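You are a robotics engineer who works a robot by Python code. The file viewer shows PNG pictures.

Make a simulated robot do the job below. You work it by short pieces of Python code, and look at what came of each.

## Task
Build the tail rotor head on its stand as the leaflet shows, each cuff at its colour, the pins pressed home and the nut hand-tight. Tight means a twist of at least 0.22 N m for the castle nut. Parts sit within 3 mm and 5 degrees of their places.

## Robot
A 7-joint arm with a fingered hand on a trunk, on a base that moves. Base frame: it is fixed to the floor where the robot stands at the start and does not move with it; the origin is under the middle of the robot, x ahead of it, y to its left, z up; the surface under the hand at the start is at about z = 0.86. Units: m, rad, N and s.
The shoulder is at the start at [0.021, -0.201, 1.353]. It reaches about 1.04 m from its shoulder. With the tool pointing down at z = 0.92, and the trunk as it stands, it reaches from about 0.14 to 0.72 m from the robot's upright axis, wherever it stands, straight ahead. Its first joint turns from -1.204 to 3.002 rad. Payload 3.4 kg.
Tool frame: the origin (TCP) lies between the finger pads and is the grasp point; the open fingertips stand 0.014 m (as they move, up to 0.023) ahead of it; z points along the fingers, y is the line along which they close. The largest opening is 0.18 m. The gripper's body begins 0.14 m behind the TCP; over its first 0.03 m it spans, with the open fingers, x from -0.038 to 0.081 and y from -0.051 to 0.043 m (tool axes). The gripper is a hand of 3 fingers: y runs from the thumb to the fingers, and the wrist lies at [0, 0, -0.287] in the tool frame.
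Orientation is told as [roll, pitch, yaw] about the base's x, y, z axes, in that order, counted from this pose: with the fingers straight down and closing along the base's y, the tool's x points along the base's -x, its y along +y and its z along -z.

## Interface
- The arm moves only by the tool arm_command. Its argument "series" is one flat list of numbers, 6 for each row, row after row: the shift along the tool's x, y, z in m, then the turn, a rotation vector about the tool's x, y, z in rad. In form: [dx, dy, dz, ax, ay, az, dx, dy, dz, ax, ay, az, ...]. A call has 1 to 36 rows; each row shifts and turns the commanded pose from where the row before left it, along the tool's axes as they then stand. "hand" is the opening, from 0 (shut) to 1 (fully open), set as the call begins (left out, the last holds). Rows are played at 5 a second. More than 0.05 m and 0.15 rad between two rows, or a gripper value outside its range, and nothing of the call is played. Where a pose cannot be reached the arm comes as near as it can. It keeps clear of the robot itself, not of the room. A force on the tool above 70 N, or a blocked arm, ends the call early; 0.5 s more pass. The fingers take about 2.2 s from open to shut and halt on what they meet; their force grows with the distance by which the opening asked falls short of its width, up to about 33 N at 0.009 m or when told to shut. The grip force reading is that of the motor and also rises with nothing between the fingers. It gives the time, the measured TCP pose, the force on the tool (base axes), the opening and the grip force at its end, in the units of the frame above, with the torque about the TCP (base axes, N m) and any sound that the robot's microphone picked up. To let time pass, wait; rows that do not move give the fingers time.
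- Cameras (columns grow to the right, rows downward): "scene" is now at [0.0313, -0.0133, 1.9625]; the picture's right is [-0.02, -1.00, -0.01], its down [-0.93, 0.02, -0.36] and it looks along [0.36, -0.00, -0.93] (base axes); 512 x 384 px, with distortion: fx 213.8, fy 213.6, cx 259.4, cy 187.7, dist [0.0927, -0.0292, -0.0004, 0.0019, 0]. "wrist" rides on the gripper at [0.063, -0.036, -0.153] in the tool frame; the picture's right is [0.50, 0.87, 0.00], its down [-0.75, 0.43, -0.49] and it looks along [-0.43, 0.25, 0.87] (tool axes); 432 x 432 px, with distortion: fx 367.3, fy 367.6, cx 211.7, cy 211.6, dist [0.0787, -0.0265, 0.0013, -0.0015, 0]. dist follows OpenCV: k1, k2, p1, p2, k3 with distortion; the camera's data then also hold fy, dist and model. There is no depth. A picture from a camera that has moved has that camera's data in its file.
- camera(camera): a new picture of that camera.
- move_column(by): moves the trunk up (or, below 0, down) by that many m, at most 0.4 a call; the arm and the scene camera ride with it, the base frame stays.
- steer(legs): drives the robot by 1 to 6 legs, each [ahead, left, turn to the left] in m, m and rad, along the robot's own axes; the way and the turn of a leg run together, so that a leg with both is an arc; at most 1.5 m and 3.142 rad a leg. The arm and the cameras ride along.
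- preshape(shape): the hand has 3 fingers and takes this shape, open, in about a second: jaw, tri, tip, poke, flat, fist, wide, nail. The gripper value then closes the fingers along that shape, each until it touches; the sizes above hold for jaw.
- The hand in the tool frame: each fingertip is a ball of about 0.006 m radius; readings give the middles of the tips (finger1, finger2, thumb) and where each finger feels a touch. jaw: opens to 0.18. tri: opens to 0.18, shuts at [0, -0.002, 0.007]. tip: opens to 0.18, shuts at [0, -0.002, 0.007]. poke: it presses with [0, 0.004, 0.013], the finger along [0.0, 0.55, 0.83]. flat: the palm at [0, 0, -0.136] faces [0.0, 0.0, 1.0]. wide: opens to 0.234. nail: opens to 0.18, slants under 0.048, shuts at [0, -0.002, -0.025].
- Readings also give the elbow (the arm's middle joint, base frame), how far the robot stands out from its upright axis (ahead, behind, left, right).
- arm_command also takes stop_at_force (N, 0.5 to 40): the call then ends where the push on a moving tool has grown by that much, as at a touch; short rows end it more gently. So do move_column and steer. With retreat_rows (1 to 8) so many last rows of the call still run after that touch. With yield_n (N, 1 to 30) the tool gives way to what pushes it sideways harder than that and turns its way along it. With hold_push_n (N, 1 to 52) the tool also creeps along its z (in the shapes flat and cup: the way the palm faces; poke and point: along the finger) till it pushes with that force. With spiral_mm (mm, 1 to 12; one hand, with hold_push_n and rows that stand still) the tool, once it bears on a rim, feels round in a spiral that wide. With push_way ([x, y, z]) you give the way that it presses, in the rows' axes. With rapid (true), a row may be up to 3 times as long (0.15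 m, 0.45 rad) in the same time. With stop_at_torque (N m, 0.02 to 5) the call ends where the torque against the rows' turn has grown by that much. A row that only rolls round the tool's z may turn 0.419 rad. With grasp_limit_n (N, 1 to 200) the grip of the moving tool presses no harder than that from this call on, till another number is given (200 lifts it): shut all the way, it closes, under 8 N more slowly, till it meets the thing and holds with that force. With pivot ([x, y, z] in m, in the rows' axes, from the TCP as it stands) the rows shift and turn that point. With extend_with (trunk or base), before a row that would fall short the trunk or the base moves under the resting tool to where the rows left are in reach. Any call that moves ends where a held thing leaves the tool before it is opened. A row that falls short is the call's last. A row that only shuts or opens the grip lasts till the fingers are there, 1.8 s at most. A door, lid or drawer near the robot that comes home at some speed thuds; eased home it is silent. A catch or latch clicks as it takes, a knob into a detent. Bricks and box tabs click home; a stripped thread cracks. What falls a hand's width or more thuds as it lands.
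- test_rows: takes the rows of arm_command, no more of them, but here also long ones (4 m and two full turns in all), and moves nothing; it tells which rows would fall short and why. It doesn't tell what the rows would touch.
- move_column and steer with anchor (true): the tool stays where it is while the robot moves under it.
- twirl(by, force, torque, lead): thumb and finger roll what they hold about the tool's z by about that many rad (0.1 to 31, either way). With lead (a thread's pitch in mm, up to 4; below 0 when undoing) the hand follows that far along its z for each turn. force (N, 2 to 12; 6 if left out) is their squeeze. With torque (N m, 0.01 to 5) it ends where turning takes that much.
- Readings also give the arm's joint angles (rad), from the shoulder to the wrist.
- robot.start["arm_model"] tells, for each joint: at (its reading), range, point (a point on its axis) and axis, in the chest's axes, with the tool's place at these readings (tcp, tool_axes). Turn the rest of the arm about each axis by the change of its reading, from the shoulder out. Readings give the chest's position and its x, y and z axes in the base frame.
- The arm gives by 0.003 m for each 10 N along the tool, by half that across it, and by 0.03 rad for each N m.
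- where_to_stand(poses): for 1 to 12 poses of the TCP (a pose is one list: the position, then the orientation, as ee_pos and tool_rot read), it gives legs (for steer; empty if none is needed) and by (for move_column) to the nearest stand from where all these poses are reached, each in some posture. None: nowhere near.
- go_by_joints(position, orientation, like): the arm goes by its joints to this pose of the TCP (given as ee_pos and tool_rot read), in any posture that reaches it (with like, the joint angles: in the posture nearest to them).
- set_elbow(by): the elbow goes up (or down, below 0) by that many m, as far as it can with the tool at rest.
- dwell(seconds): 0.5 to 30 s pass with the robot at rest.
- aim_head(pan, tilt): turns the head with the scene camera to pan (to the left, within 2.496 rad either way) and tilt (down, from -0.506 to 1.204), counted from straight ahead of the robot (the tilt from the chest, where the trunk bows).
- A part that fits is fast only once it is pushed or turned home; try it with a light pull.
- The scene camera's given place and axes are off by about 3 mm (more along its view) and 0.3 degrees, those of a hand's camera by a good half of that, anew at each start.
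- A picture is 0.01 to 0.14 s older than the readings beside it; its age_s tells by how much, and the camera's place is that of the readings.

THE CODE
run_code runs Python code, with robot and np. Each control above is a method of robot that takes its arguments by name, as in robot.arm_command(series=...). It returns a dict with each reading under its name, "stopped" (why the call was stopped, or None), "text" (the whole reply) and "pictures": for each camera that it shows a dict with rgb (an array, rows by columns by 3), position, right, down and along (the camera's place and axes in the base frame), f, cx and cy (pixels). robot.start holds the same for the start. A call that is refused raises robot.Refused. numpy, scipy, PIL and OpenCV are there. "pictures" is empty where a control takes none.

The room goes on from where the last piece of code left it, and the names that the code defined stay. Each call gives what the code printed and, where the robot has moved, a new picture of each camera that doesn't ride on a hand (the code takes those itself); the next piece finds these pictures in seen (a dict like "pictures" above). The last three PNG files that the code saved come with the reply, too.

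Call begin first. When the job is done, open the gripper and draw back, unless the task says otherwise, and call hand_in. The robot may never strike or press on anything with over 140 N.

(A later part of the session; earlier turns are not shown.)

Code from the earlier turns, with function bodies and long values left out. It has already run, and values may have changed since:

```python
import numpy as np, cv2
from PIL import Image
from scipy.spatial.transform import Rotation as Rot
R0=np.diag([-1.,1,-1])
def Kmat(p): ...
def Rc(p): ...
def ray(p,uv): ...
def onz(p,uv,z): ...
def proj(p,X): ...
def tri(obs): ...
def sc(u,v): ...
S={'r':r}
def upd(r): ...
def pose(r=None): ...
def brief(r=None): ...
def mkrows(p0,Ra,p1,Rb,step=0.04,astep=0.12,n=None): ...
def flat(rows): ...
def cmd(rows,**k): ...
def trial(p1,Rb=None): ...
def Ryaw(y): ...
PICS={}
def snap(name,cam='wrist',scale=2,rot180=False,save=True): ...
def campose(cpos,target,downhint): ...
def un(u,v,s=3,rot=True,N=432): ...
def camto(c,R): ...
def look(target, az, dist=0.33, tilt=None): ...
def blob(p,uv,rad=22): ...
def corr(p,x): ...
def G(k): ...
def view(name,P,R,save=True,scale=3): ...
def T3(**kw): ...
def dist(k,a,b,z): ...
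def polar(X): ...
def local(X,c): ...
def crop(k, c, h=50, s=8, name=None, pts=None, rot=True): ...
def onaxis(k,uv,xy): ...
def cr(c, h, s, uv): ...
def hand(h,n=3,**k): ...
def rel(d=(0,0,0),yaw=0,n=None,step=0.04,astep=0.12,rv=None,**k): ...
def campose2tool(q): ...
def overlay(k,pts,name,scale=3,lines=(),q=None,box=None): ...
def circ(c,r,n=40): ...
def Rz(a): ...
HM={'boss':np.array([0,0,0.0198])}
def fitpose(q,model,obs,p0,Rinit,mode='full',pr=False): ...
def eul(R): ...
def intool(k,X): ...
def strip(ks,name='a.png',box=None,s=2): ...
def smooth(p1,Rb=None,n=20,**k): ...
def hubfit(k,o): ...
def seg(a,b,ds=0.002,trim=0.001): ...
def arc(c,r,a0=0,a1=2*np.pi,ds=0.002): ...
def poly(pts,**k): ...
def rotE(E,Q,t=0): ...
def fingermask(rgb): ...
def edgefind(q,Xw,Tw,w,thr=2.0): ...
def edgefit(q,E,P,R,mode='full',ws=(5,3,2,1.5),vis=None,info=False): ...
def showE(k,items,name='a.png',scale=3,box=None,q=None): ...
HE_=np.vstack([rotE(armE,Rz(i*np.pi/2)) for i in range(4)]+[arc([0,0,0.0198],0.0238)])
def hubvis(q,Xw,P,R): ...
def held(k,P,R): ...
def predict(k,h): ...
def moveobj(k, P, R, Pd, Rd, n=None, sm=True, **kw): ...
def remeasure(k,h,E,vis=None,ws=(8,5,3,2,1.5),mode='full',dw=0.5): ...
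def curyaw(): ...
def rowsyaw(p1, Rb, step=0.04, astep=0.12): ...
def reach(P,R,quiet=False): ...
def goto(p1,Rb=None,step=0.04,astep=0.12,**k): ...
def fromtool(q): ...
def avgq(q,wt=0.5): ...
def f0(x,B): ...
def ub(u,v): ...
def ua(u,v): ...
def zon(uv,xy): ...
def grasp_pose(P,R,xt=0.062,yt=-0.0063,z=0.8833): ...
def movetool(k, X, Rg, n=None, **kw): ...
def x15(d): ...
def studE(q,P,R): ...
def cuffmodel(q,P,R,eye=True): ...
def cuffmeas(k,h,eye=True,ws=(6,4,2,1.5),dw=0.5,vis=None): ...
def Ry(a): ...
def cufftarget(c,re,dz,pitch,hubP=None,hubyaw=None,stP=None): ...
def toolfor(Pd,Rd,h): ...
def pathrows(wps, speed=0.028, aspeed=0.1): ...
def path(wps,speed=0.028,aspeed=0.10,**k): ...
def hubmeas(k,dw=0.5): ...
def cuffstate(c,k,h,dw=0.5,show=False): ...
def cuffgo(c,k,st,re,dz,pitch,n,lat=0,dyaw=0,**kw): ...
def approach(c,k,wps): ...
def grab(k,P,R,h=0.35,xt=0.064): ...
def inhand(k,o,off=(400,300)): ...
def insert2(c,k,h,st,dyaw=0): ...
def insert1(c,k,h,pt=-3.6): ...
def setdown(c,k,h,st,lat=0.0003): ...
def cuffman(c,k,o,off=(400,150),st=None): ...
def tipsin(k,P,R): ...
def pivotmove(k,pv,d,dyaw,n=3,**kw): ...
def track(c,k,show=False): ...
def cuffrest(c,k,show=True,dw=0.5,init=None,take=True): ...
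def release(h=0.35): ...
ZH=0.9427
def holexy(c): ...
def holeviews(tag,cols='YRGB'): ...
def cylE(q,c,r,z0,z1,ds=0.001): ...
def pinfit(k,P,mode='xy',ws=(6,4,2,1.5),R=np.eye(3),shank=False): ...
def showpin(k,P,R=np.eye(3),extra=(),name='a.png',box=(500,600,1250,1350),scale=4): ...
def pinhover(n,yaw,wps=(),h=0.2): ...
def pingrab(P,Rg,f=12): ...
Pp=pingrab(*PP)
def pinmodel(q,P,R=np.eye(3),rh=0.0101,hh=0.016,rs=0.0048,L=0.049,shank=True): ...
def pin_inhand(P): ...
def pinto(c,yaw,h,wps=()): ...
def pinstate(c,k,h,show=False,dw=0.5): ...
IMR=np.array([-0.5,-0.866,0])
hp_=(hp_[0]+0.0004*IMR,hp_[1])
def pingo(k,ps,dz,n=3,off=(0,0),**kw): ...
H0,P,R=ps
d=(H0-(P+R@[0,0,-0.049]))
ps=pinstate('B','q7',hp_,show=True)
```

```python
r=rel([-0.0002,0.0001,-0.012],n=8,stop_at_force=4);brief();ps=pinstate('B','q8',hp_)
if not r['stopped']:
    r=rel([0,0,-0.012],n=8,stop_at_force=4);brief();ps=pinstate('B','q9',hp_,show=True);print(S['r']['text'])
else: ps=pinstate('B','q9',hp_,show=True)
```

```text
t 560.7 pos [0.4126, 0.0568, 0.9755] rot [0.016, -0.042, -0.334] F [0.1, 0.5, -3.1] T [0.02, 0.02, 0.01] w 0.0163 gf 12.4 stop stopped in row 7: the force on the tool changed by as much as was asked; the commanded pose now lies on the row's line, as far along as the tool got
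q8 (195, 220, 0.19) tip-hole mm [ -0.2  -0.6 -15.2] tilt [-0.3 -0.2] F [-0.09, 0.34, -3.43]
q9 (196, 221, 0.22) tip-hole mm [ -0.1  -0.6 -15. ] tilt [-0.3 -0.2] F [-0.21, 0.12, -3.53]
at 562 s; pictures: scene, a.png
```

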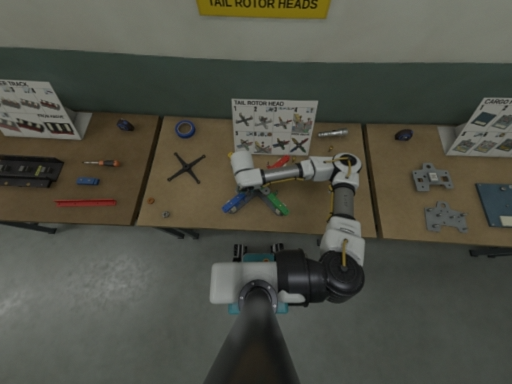

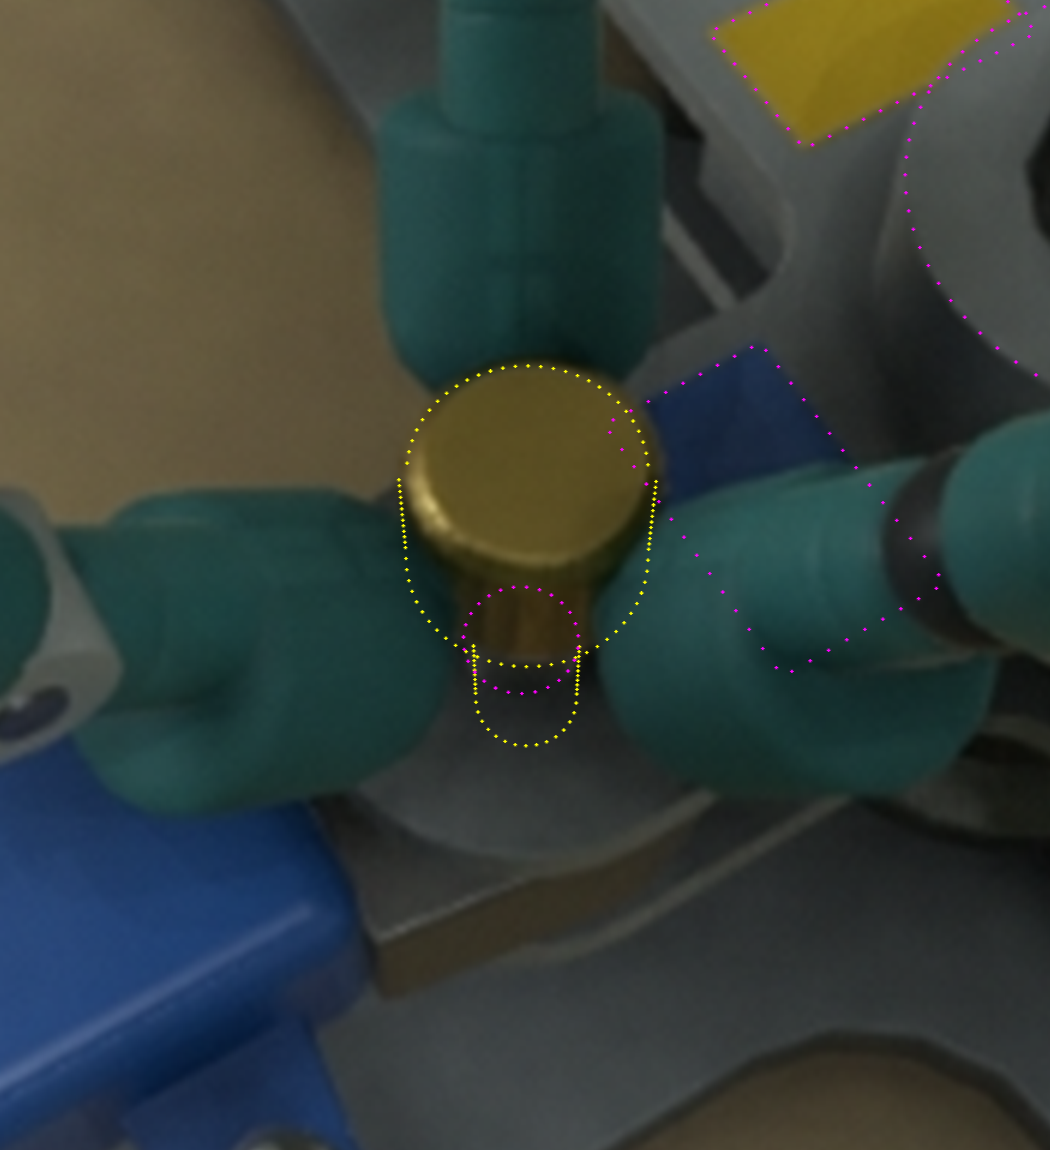

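```python
hand(0.0,n=4,grasp_limit_n=200);brief()
for i in range(8):
    r=rel([0,0,-0.0025],n=2);ps=pinstate('B','q9',hp_);print('   ',S['r']['gripper_force'],S['r']['fingertips'],r.get('sound'),[l for l in r['text'].split('\n') if 'sound' in l or 'click' in l or 'hear' in l])
    if S['r']['mean force'][2]>16 or (ps[1][2]-ps[0][2])<0.0185: break
ps=pinstate('B','q9',hp_,show=True,dw=0)
```

```text
t 562.6 pos [0.412, 0.0563, 0.9762] rot [0.019, -0.043, -0.335] F [-0.3, 1.0, -3.4] T [0.02, 0.04, 0.01] w 0.0176 gf 32.8 stop None
q9 (197, 216, 0.19) tip-hole mm [ -0.3   0.4 -16.4] tilt [-0.3 -0.2] F [-0.44, 0.06, 1.69]
    23.1 [[0.0106, 0.0059, 0.0069], [-0.0123, 0.0084, 0.0057], [0.0, -0.0117, 0.0062]] None []
q9 (192, 215, 0.2) tip-hole mm [  0.1   0.4 -19.6] tilt [-0.4 -0.2] F [-1.73, 0.04, 1.97]
    33.2 [[0.009, 0.0061, 0.0068], [-0.0123, 0.0084, 0.0057], [0.0, -0.0117, 0.0062]] None []
q9 (197, 217, 0.2) tip-hole mm [ -0.    0.4 -20.5] tilt [-0.2 -0.2] F [-1.26, -0.9, 3.64]
    33.2 [[0.0096, 0.0061, 0.0064], [-0.0123, 0.0084, 0.0057], [0.0, -0.0117, 0.0062]] None []
q9 (190, 209, 0.18) tip-hole mm [ -0.1   0.3 -21.7] tilt [-0.2 -0.3] F [-0.66, -0.03, 5.61]
    33.0 [[0.0096, 0.0061, 0.0064], [-0.0123, 0.0084, 0.0057], [0.0, -0.0117, 0.0062]] None []
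q9 (194, 220, 0.21) tip-hole mm [ -0.4   0.4 -22.9] tilt [-0.1 -0.4] F [-0.39, -0.79, 8.47]
    33.3 [[0.0096, 0.0061, 0.0064], [-0.0124, 0.0067, 0.0067], [0.0, -0.0117, 0.0062]] None []
q9 (178, 210, 0.23) tip-hole mm [ -0.3   0.4 -25.5] tilt [-0.2 -0.4] F [-0.06, -0.4, 7.63]
    33.3 [[0.0096, 0.0061, 0.0064], [-0.0124, 0.0067, 0.0067], [0.0, -0.0117, 0.0062]] None []
q9 (173, 204, 0.24) tip-hole mm [ -0.    0.4 -28.1] tilt [-0.4 -0.3] F [-0.68, -0.54, 6.92]
    33.5 [[0.0096, 0.0061, 0.0064], [-0.0124, 0.0067, 0.0067], [0.0, -0.0117, 0.0062]] None []
q9 (182, 204, 0.22) tip-hole mm [ -0.3   0.4 -30.3] tilt [-0.2 -0.4] F [0.09, -0.9, 7.92]
    33.0 [[0.0096, 0.0061, 0.0064], [-0.0124, 0.0067, 0.0067], [0.0, -0.0117, 0.0062]] None []
q9 (182, 204, 0.24) tip-hole mm [ -0.3   0.4 -30.3] tilt [-0.2 -0.4] F [0.09, -0.9, 7.92]
at 573 s; pictures: scene, a.png
```

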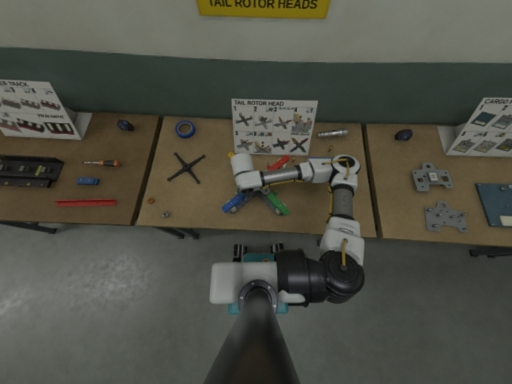

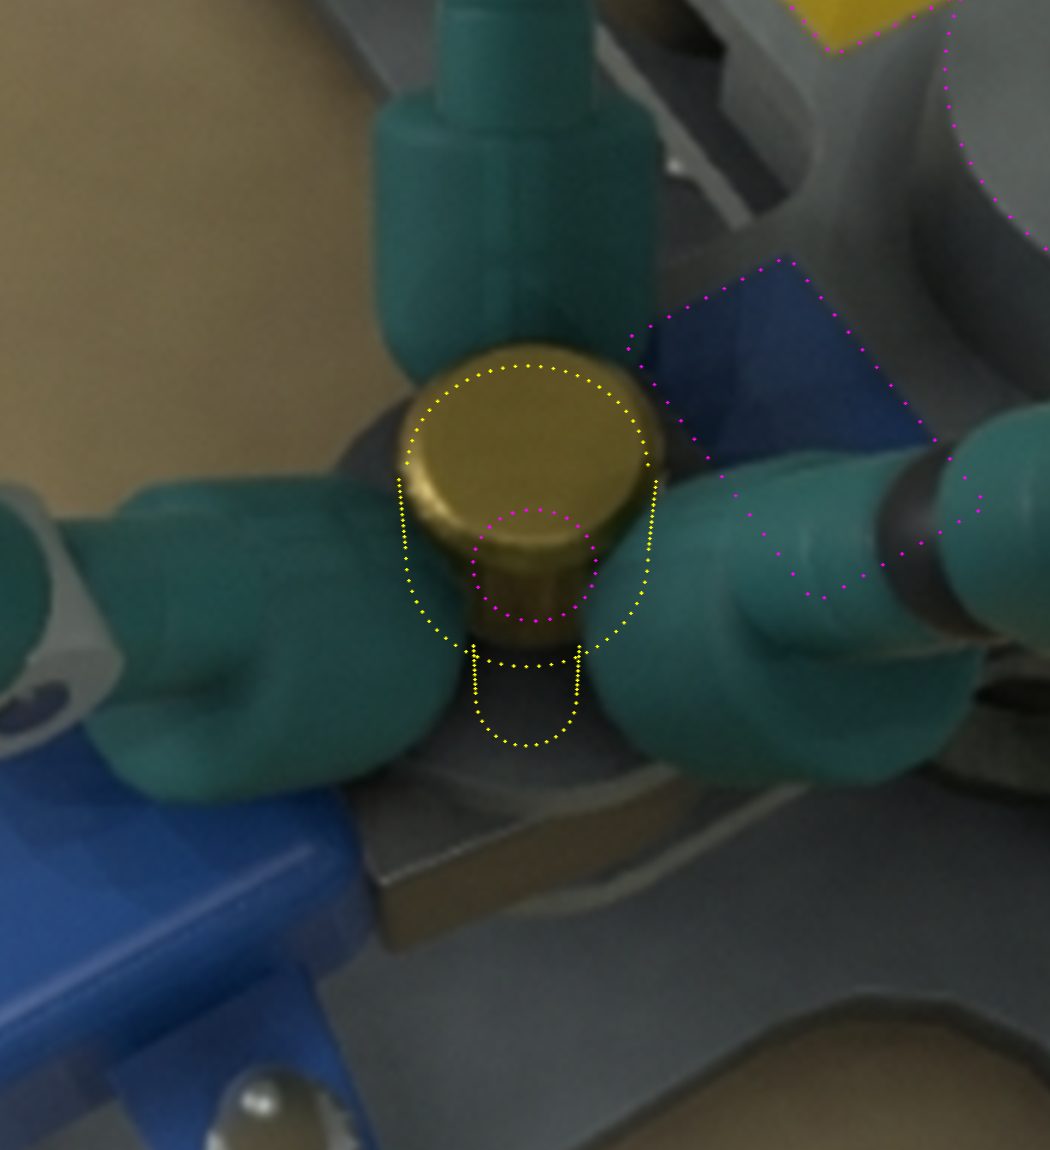

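```python
def presspin(c,k='q9',fmax=20):
    hand(0.19,n=4);rel([0,0,0.03],n=3,stop_at_force=3);hand(0.0,n=6,grasp_limit_n=10)
    Ph,yh,e=hubmeas('q10');H0=Ph+Rz(yh)@HM[c];Rg=Ryaw(curyaw())
    movetool('q10',H0+[0,0,0.016+0.013+0.014],Rg,n=2,stop_at_force=3)
    r=rel([0,0,-0.016],n=8,stop_at_force=5)
    log=[]
    for i in range(14):
        Ph,yh,e=hubmeas('q11');pt=campose2tool(PICS['q11'])[0];F=S['r']['mean force'];tz=np.mean([t[2] for t in S['r']['fingertips']])
        log.append((pt[2]-Ph[2]-tz,F[2]));print('tips above plate %.4f'%log[-1][0],'tipz %.4f'%tz,F,np.round((pt-Ph-Rz(yh)@HM[c])[:2]*1000,1),[l for l in r['text'].split('\n') if 'sound' in l.lower()])
        if F[2]>fmax: break
        r=rel([0,0,-0.0018],n=2)
    print(S['r']['fingertips'],S['r'].get('touch'))
    rel([0,0,0.03],n=4);hand(0.4,n=4)
presspin('B')
Ph,yh,e=hubmeas('q12');P=Ph+Rz(yh)@HM['B']+[0,0,0.016];showpin('q12',P,extra=[(HE_,Ph,Rz(yh))],box=(800,1000,1850,2150),scale=6)
```

```text
tips above plate 0.0291 tipz 0.0071 [0.04, -0.23, 0.86] [ 0.1 -0.7] []
tips above plate 0.0288 tipz 0.0071 [1.25, -0.19, 4.25] [-0.  -0.5] []
tips above plate 0.0286 tipz 0.0071 [1.07, -0.22, 6.24] [0.2 0.2] []
tips above plate 0.0266 tipz 0.0071 [0.65, -0.97, 7.79] [0.2 0.1] []
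tips above plate 0.0251 tipz 0.0071 [0.58, -0.82, 7.64] [ 0.4 -0.1] []
tips above plate 0.0236 tipz 0.0071 [0.17, -1.03, 7.5] [ 0.5 -0. ] []
tips above plate 0.0225 tipz 0.0071 [0.04, -1.04, 8.75] [ 0.6 -0. ] []
tips above plate 0.0220 tipz 0.0071 [-0.24, -0.45, 14.1] [ 0.6 -0.4] []
tips above plate 0.0219 tipz 0.0071 [-0.87, -1.14, 17.63] [ 0.6 -0.2] []
tips above plate 0.0212 tipz 0.0071 [-1.26, -0.38, 19.86] [ 0.6 -0.2] []
tips above plate 0.0210 tipz 0.0071 [-1.22, -0.41, 23.21] [ 0.6 -0.3] []
[[0.0045, 0.0023, 0.0075], [-0.0031, 0.003, 0.0065], [-0.0012, -0.0044, 0.0074]] [None, [-0.0018, 0.0005, 0.0102], None]
at 598 s; pictures: scene, a.png
```

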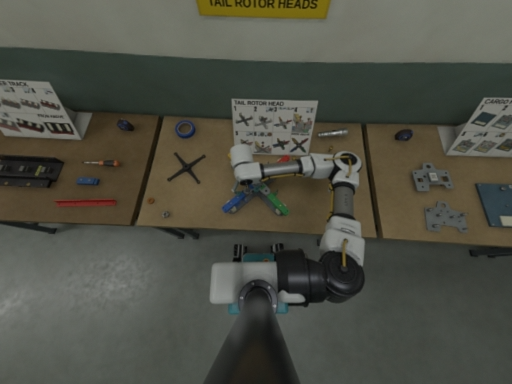

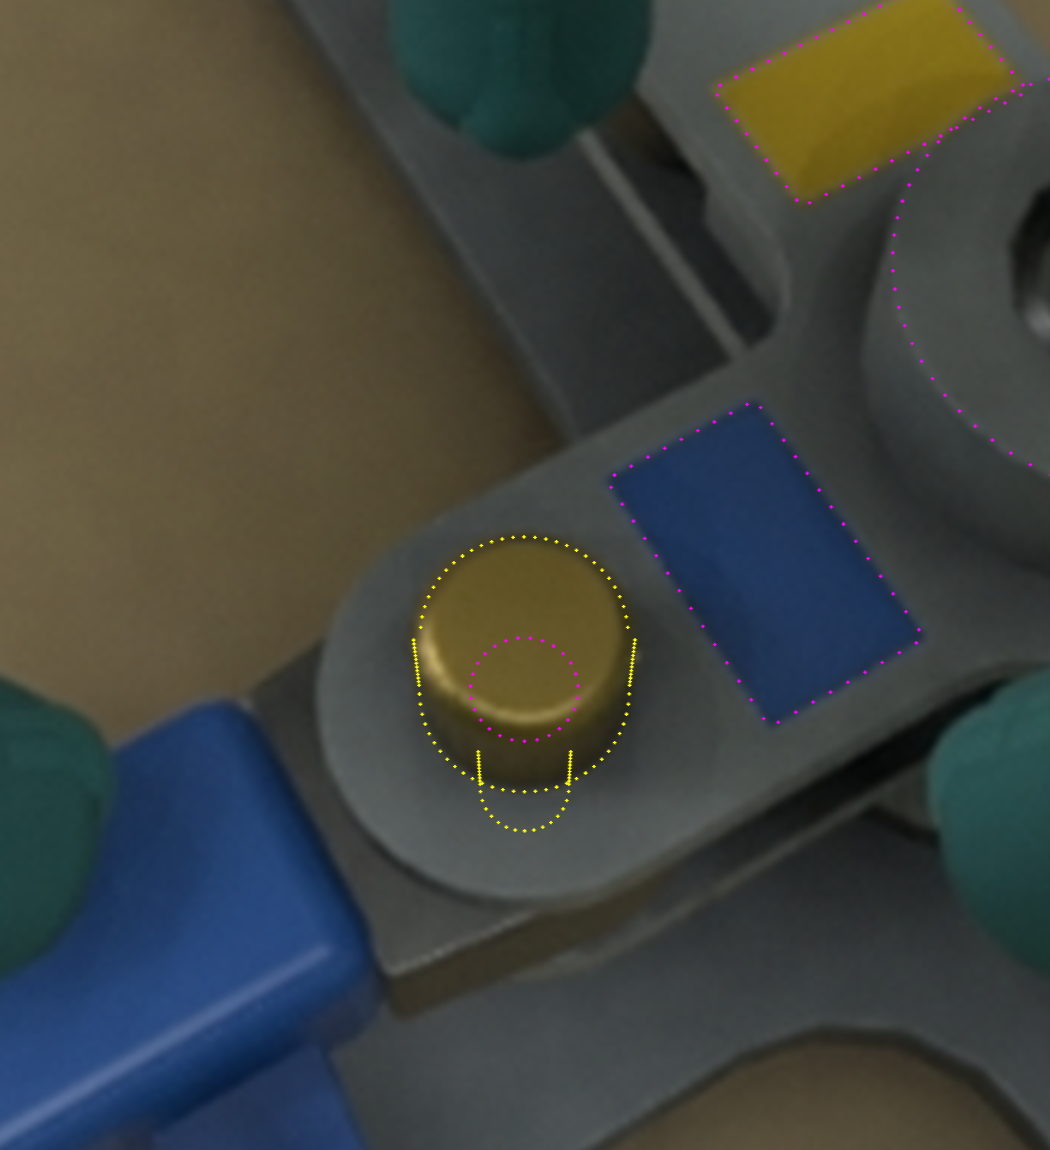

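```python
rel([0,0,0.07],n=3)
PP=pinhover('b',30,wps=[([0.46,-0.12,1.07],Ryaw(0.1))])
```

```text
[ 0.5488 -0.4191  0.91  ] (52, 86, 0.32) [-0.0016 -0.0002  0.0431]
[ 0.55   -0.4178  0.91  ] (55, 83, 0.45) [-0.0007  0.0004  0.0227]
at 607 s; pictures: scene, a.png
```

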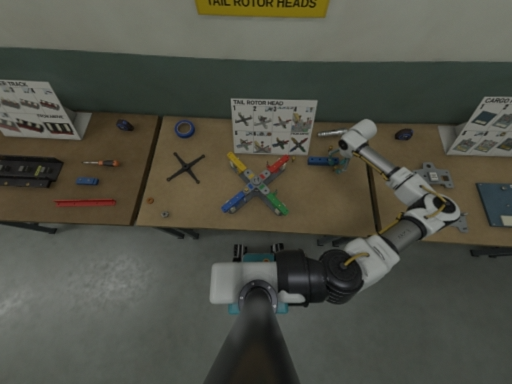

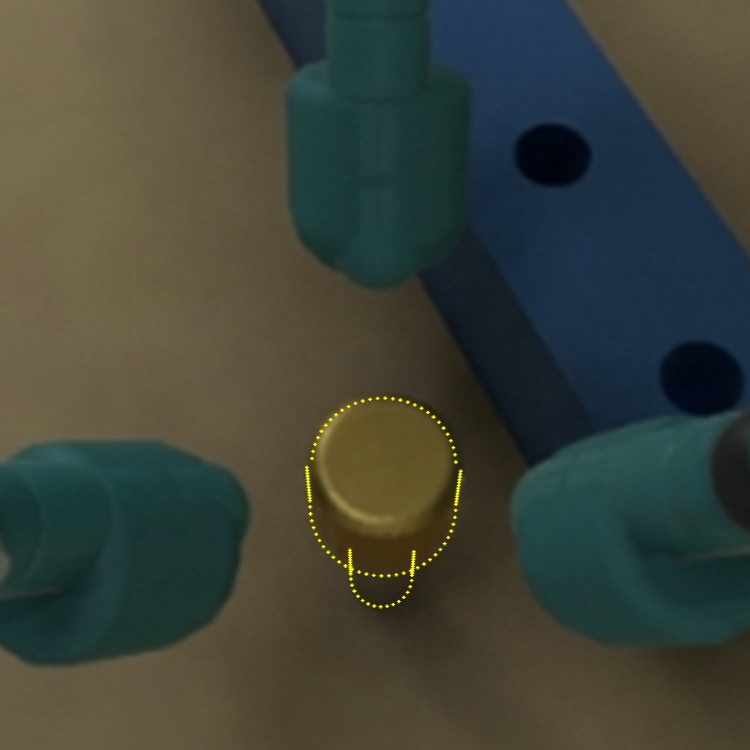

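```python
FC=np.array([-0.0012,0.0007,0])
def pingrab(P,Rg,f=12):
    r=movetool('q1',P-Rg@FC,Rg,n=4,stop_at_force=2)
    if r['stopped']: brief();return
    for i in range(3):
        upd(robot.dwell(seconds=0.5));snap('q2',save=False);P,_,e=pinfit('q2',P);d=intool('q2',P)-FC;print(P,e,d)
        if np.linalg.norm(d[:2])<0.0008 and abs(d[2])<0.0012 or i==2: break
        rel(0.7*Rg@d,n=2)
    r=hand(0.0,n=10,grasp_limit_n=f);r=upd(robot.dwell(seconds=0.5));brief();print(r['fingertips'],r.get('touch'))
    snap('q3',save=False)
    rel([0,0,0.01],n=4);smooth(pose()[0]+[0,0,0.04],n=6);r=upd(robot.dwell(seconds=0.5));print(r['mean force'])
    snap('q4',save=False)
    strip(['q2','q3','q4'],box=(165,200,275,340),s=4)
    return P
Pp=pingrab(*PP);hp_=pin_inhand(Pp)
```

```text
[ 0.5497 -0.4199  0.91  ] (46, 83, 0.55) [ 0.0003 -0.0007 -0.0016]
[ 0.5494 -0.42    0.91  ] (47, 78, 0.42) [-0.0002  0.0006  0.0011]
t 613.8 pos [0.5474, -0.4213, 0.9102] rot [0.003, 0.002, 0.522] F [1.1, 1.3, 0.0] T [0.01, 0.01, -0.01] w 0.0183 gf 12.4 stop None
[[0.0117, 0.007, 0.007], [-0.0095, 0.0059, 0.0068], [-0.0002, -0.0147, 0.0055]] [[0.0091, 0.0051, 0.0077], [-0.0075, 0.0045, 0.0072], [0.0005, -0.0102, 0.0062]]
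[-0.16, 0.36, -0.29]
stood [-0.0014  0.0013  0.0011] (47, 78, 0.42) head [ 0.0008 -0.0001  0.0011] (30, 57, 0.47) tilt deg 3.142935329038149
at 617 s; pictures: scene, a.png
```

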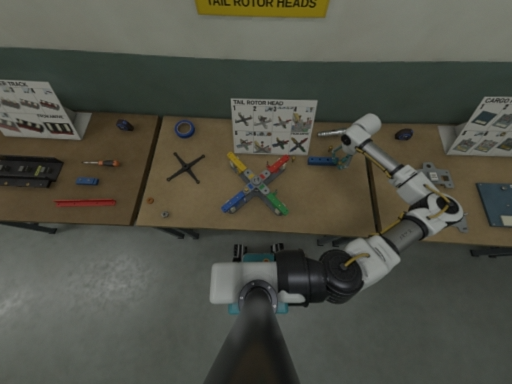

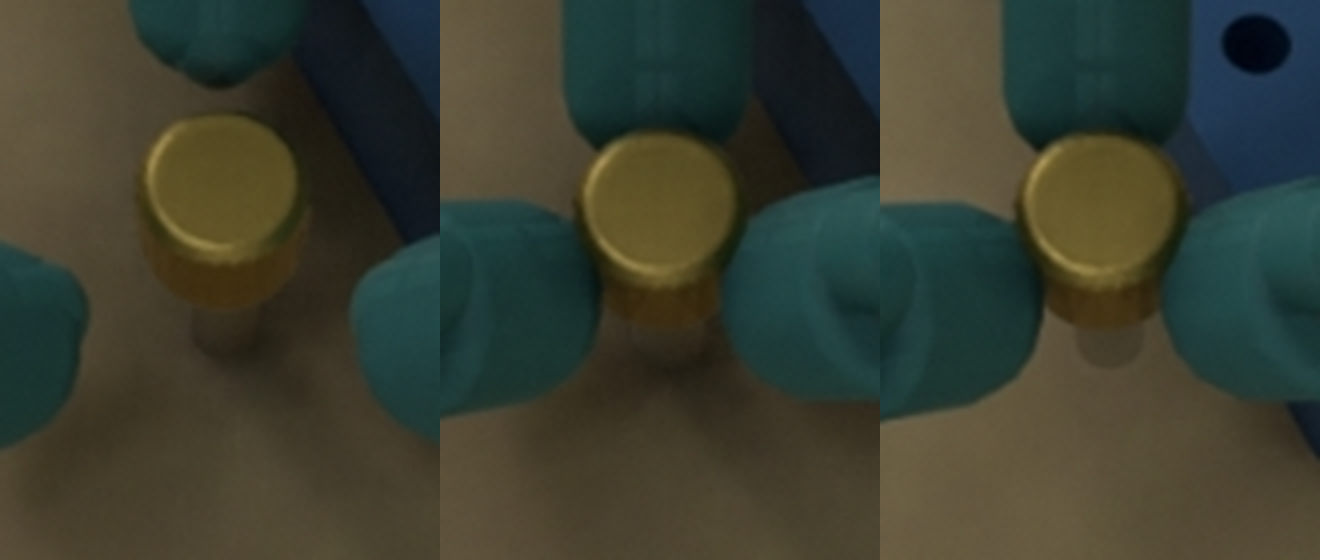

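```python
def pin_tip(k,h,man=None):
    pt,Rt=campose2tool(PICS[k]);q=G(k);top=h[0];P,R=predict(k,h);T=P+R@[0,0,-0.049]
    E,a=cylE({'position':np.array(q['position'])-T},np.zeros(3),0.0048,0.003,0.012,ds=0.0007)
    E=np.vstack([E,arc([0,0,0.002],0.0048,a-np.pi/2,a+np.pi/2,ds=0.0004)])
    edgefind(q,T+E[:,:3],E[:,3:],2);q['fm'][:]=False
    T,_,e=edgefit(q,E,T,np.eye(3),mode='xy',ws=(3,2,1.5));tip=Rt.T@(T-pt)
    ax=(top-tip)/np.linalg.norm(top-tip);z0=np.array([0,0,-1.]);Rp=Rot.from_rotvec(np.cross(z0,ax)).as_matrix()@R0
    print('tip',tip,e,'tilt deg',np.degrees(np.arccos(ax@z0)));return top,Rp
hp_=pin_tip('q4',hp_)
def pinalign(c,h):
    ps=pinstate(c,'q5',h);pingo('q5',ps,0.004,n=4,stop_at_force=3)
    for i in range(4):
        ps=pinstate(c,'q6',h,show=True);H0,P,R=ps;d=(H0-(P+R@[0,0,-0.049]))
        if np.linalg.norm(d[:2])<0.0006 and -d[2]<0.004 or i==3: break
        rel([0.65*d[0],0.65*d[1],0.5*(d[2]+0.0025)],n=2)
    return ps
if pinto('R',41,hp_): ps=pinalign('R',hp_)
```

```text
tip [-0.0001 -0.001   0.0501] (51, 54, 0.15) tilt deg 1.5312101604733772
q5 (194, 209, 0.15) tip-hole mm [ 2.1  2.4 13.1] tilt [0.1 0.1] F [0.28, 0.05, -0.73]
q6 (197, 217, 0.16) tip-hole mm [-1.4 -0.1  3.9] tilt [0. 0.] F [-0.25, 0.02, -0.87]
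q6 (199, 214, 0.14) tip-hole mm [-0.3 -0.1  3.4] tilt [ 0.1 -0. ] F [-0.16, -0.34, -0.55]
at 626 s; pictures: scene, a.png
```

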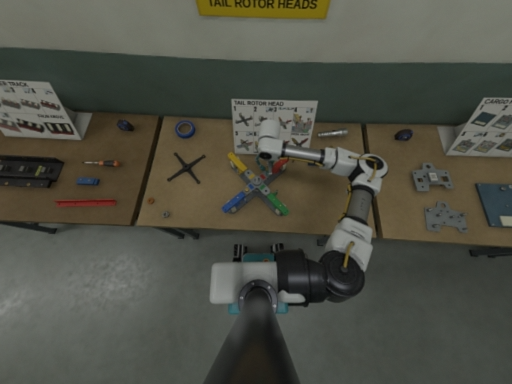

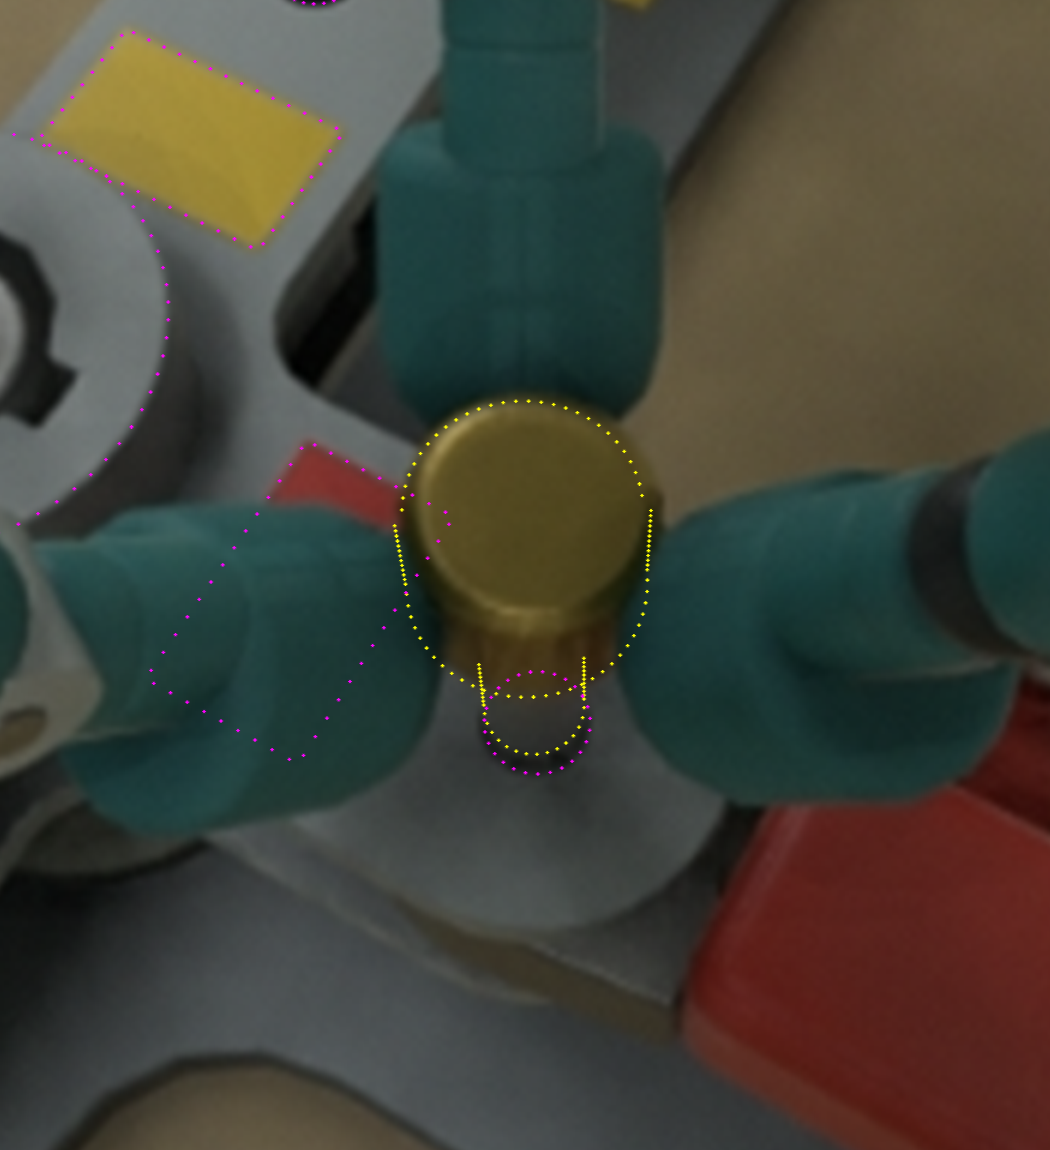

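```python
def pinin(c,h):
    r=rel([0,0,-0.0135],n=8,stop_at_force=3);ps=pinstate(c,'q7',h,show=True)
    dep=ps[0][2]-(ps[1][2]-0.049)
    if dep<0.007: print('not in');return False
    hand(0.0,n=4,grasp_limit_n=200)
    for i in range(10):
        r=rel([0,0,-0.003],n=2);ps=pinstate(c,'q9',h);dep=ps[0][2]-(ps[1][2]-0.049)
        if S['r']['mean force'][2]>12 or dep>0.0255: break
    showpin('q9',ps[1],ps[2],box=(800,1000,1850,2150),scale=6)
    return dep>0.0235
def pinfinish(c):
    presspin(c)
    Ph,yh,e=hubmeas('q12');P=Ph+Rz(yh)@HM[c]+[0,0,0.016];print(np.degrees(yh));showE('q12',[(pinmodel(G('q12'),P,shank=False),P,np.eye(3))],scale=6,box=(1000,1400,1700,1950))
if pinin('R',hp_): pinfinish('R')
```

```text
q7 (194, 218, 0.17) tip-hole mm [ -0.5   0.5 -10.7] tilt [0.2 0.1] F [0.24, 0.24, -0.7]
q9 (198, 216, 0.16) tip-hole mm [ -0.3   0.8 -12.9] tilt [0.2 0.1] F [-0.42, 1.13, -0.46]
q9 (184, 204, 0.16) tip-hole mm [ -0.8   1.  -15.2] tilt [ 0.  -0.1] F [0.36, 0.53, 1.84]
q9 (190, 208, 0.16) tip-hole mm [ -0.6   1.  -17.2] tilt [ 0.1 -0.1] F [0.63, 0.67, 4.35]
q9 (184, 213, 0.19) tip-hole mm [ -0.7   1.2 -20.5] tilt [ 0.  -0.1] F [1.77, 1.23, 2.87]
q9 (189, 203, 0.17) tip-hole mm [ -1.    1.4 -22.8] tilt [ 0.1 -0.1] F [1.68, 2.43, 4.53]
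q9 (173, 192, 0.18) tip-hole mm [ -0.4   1.2 -26. ] tilt [ 0.2 -0.2] F [0.44, 0.91, 6.55]
tips above plate 0.0364 tipz 0.0072 [0.28, 0.03, 0.86] [-0.5  0.3] []
tips above plate 0.0365 tipz 0.0072 [0.0, 0.65, 2.82] [-0.4 -0.2] []
tips above plate 0.0362 tipz 0.0071 [-0.77, 0.35, 6.67] [-0.4  0. ] []
tips above plate 0.0355 tipz 0.0071 [-1.04, 0.51, 9.25] [-0.2 -0.2] []
tips above plate 0.0330 tipz 0.0071 [-0.88, -0.14, 7.4] [0.1 0.1] []
tips above plate 0.0316 tipz 0.0071 [-1.24, 0.05, 7.47] [0.4 0.3] []
tips above plate 0.0299 tipz 0.0071 [-0.99, -0.29, 7.06] [-0.3  0.4] []
tips above plate 0.0283 tipz 0.0071 [-0.89, 0.05, 7.14] [0.1 0. ] []
tips above plate 0.0251 tipz 0.0071 [-0.64, 0.2, 7.64] [-0.3  0.2] []
tips above plate 0.0244 tipz 0.0071 [-0.68, 0.74, 7.59] [-0.2  0.1] []
tips above plate 0.0226 tipz 0.0071 [-0.64, 0.15, 7.09] [-0.3  0.2] []
tips above plate 0.0219 tipz 0.0071 [-0.56, -0.75, 10.22] [-0.3  0.4] []
tips above plate 0.0215 tipz 0.0071 [-1.33, -0.51, 11.89] [-0.3  0.5] []
tips above plate 0.0211 tipz 0.0071 [-2.15, -0.03, 16.3] [-0.4  0.4] []
[[0.0035, 0.0014, 0.0071], [-0.0052, 0.0018, 0.007], [-0.0004, -0.005, 0.0072]] [[0.0012, 0.0018, 0.01], None, None]
-49.2870810126221
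at 665 s; pictures: scene, a.png
```

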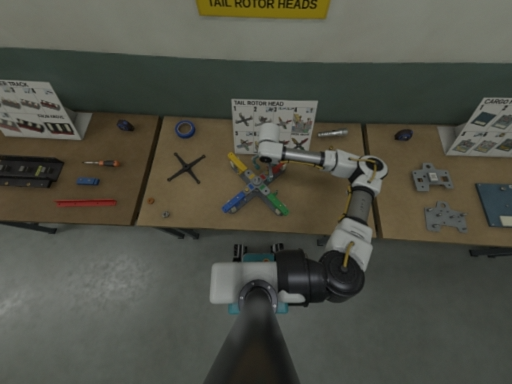

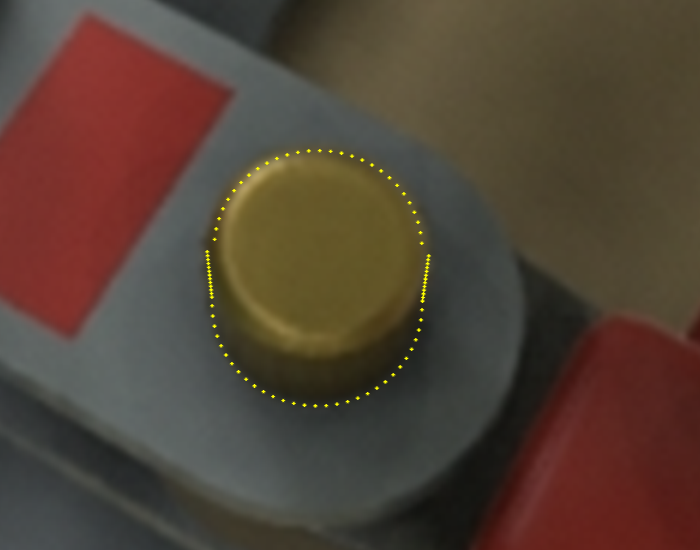

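```python
HY=np.radians(-49.25)
rel([0,0,0.07],n=3);hand(0.7)
holeviews('hx','YG')
for c in 'YG': st=cuffrest(c,'hx'+c,show=False,take=False)
Image.fromarray(PICS['hxG']['rgb']).rotate(180).resize((864,864),Image.LANCZOS).save('b.png')
```

```text
Y [0.5489 0.0526 1.0586] [0.0006 0.003  0.2832] -49.368598146935255 (153, 160, 0.11)
G [ 0.4451 -0.0368  1.0586] [-0.0013  0.0049  0.2817] -49.32759038571941 (311, 327, 0.13)
hxY Y hub yaw -49.37 (153, 160, 0.11) cuff offset mm [0.2 0.3] 0.34 (77, 129, 0.44)
hxG G hub yaw -49.33 (311, 327, 0.13) cuff offset mm [-1.3  1.3] -1.05 (55, 67, 0.21)
at 675 s; pictures: scene, a.png, b.png
```

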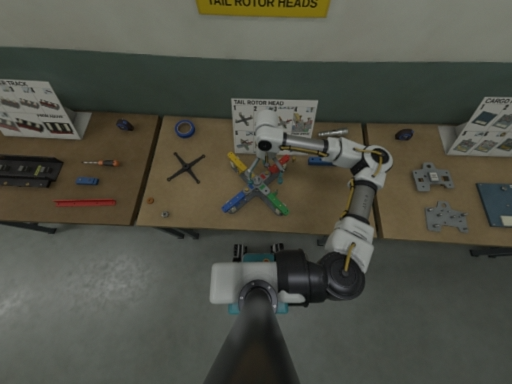

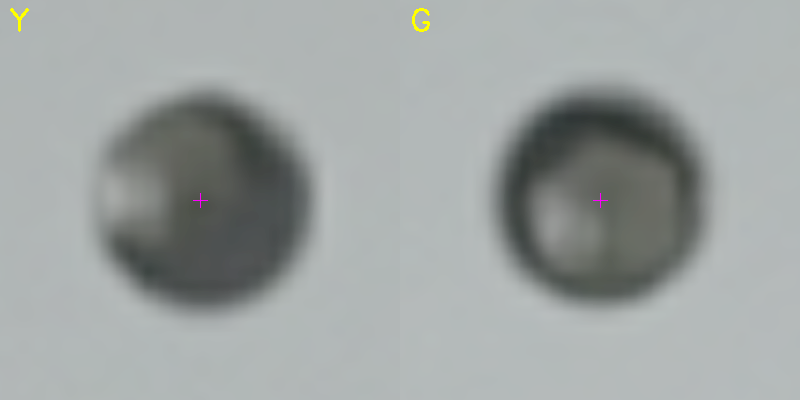

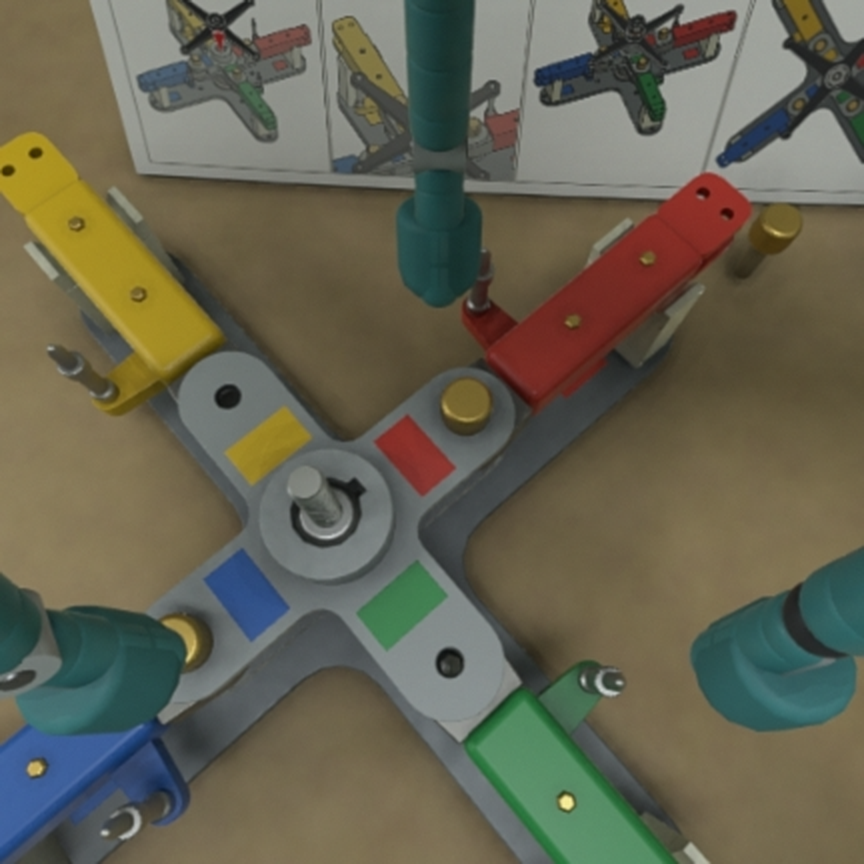

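```python
PP=pinhover('c',11,wps=[([0.52,-0.25,1.07],Ryaw(0.0))]);print(S['r']['joint angles'])
```

```text
[ 0.6774 -0.4069  0.91  ] (32, 49, 0.36) [-0.002   0.0035  0.0469]
[ 0.6784 -0.4058  0.91  ] (26, 44, 0.49) [-0.001   0.0006  0.0214]
[1.299, 0.752, -1.419, 1.117, 1.405, -1.45, -1.4]
at 683 s; pictures: scene, a.png
```

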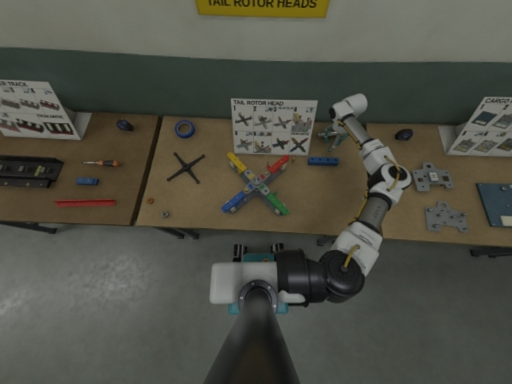

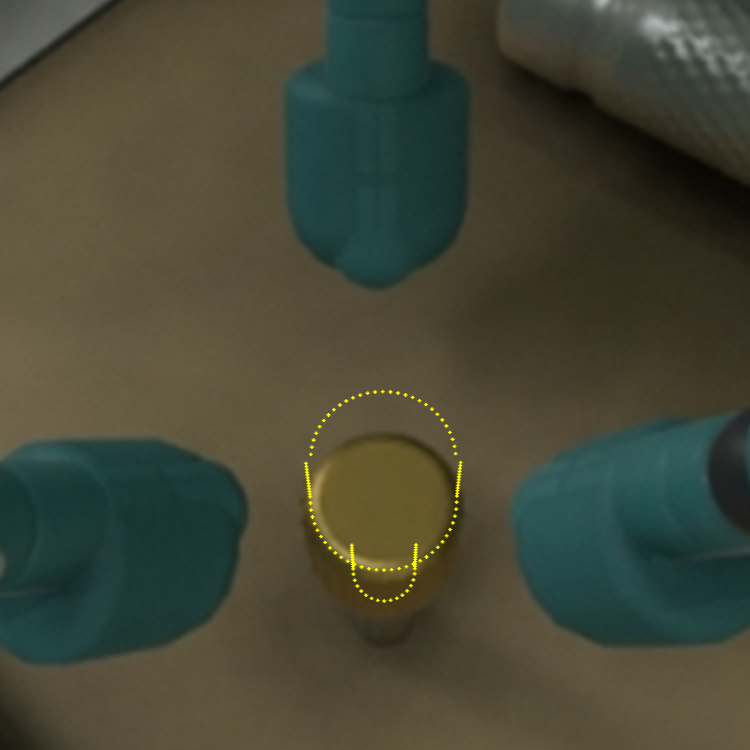

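```python
def pinfit(k,P,mode='xy',ws=None,R=np.eye(3),shank=False):
    q=G(k);d=(P-np.array(q['position']))*[1,1,0];d/=np.linalg.norm(d);n=np.cross([0,0,1],d);res=[]
    for a_ in (-0.006,-0.004,-0.002,0,0.002,0.004):
        for b_ in (-0.002,0,0.002):
            P1=P+a_*d+b_*n
            try: P2,_,e=edgefit(q,pinmodel(q,P1,R,shank=False),P1,R,mode='xy',ws=(3,2,1.5))
            except Exception: continue
            res.append((e[1]+e[0]-e[2],P2,e))
    _,P2,e=max(res,key=lambda t:t[0]);return P2,R,e
P,Rg=PP;P,_,e=pinfit('q1',P);print(P,e)
movetool('q1',P+[0,0,0.020]-Rg@FC,Rg,n=3);upd(robot.dwell(seconds=0.5));snap('q1',save=False)
P,_,e=pinfit('q1',P);print(P,e,intool('q1',P));showpin('q1',P);PP=(P,Rg)
```

```text
[ 0.674  -0.4097  0.91  ] (54, 83, 0.36)
[ 0.6731 -0.4102  0.91  ] (62, 81, 0.34) [-0.0012  0.0006  0.0197]
at 684 s; pictures: scene, a.png
```

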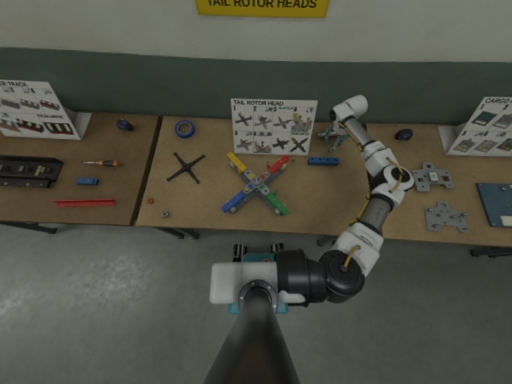

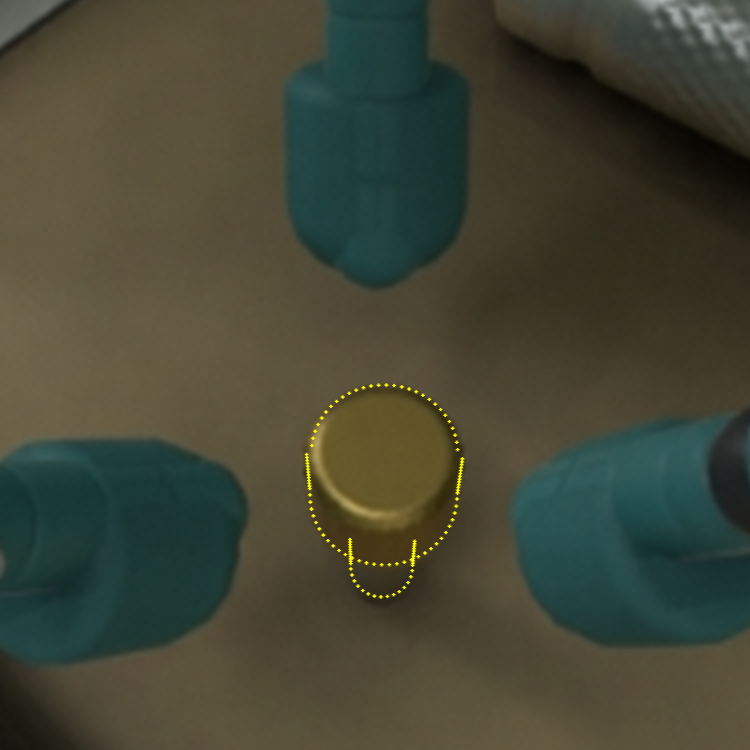

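```python
FC=np.array([-0.0003,0.0003,0])
Pp=pingrab(*PP);hp_=pin_inhand(Pp);hp_=pin_tip('q4',hp_)
import shutil;shutil.copy('a.png','b.png')
if pinto('Y',11,hp_,wps=[([0.55,-0.25,1.08],Ryaw(0.19))]): ps=pinalign('Y',hp_)
```

```text
[ 0.6736 -0.4095  0.91  ] (54, 78, 0.29) [-0.0004  0.0015  0.0007]
[ 0.6749 -0.4109  0.91  ] (50, 74, 0.36) [0.0008 0.0003 0.0011]
[ 0.6752 -0.4102  0.91  ] (43, 81, 0.57) [-0.0011 -0.0009  0.0016]
t 691.9 pos [0.6741, -0.4094, 0.9097] rot [-0.001, -0.001, 0.196] F [0.4, -0.4, 0.6] T [-0.04, 0.0, 0.02] w 0.0151 gf 8.8 stop None
[[0.0124, 0.0065, 0.006], [-0.0109, 0.0065, 0.0065], [0.0, -0.0129, 0.0078]] [[0.0084, 0.0067, 0.007], [-0.0079, 0.0065, 0.0074], [-0.0005, -0.0084, 0.007]]
[-0.07, 0.29, -0.5]
stood [-0.0014 -0.0006  0.0016] (44, 83, 0.54) head [-0.0014  0.0015  0.0016] (31, 51, 0.36) tilt deg 2.268629663284615
tip [-0.      0.0001  0.0506] (54, 62, 0.21) tilt deg 2.339921905689369
q5 (152, 158, 0.14) tip-hole mm [ 0.5  1.2 15. ] tilt [0.3 0.1] F [-0.01, -0.28, -0.56]
q6 (151, 169, 0.11) tip-hole mm [-1.3  0.4  3.2] tilt [-0.   0.4] F [0.41, 0.3, -0.78]
q6 (153, 171, 0.14) tip-hole mm [-0.1 -0.7  3.2] tilt [-0.2  0.3] F [0.35, -0.24, -0.49]
q6 (152, 167, 0.14) tip-hole mm [-0.   0.3  3. ] tilt [-0.1  0.2] F [0.22, 0.23, -0.18]
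at 707 s; pictures: scene, b.png, a.png
```

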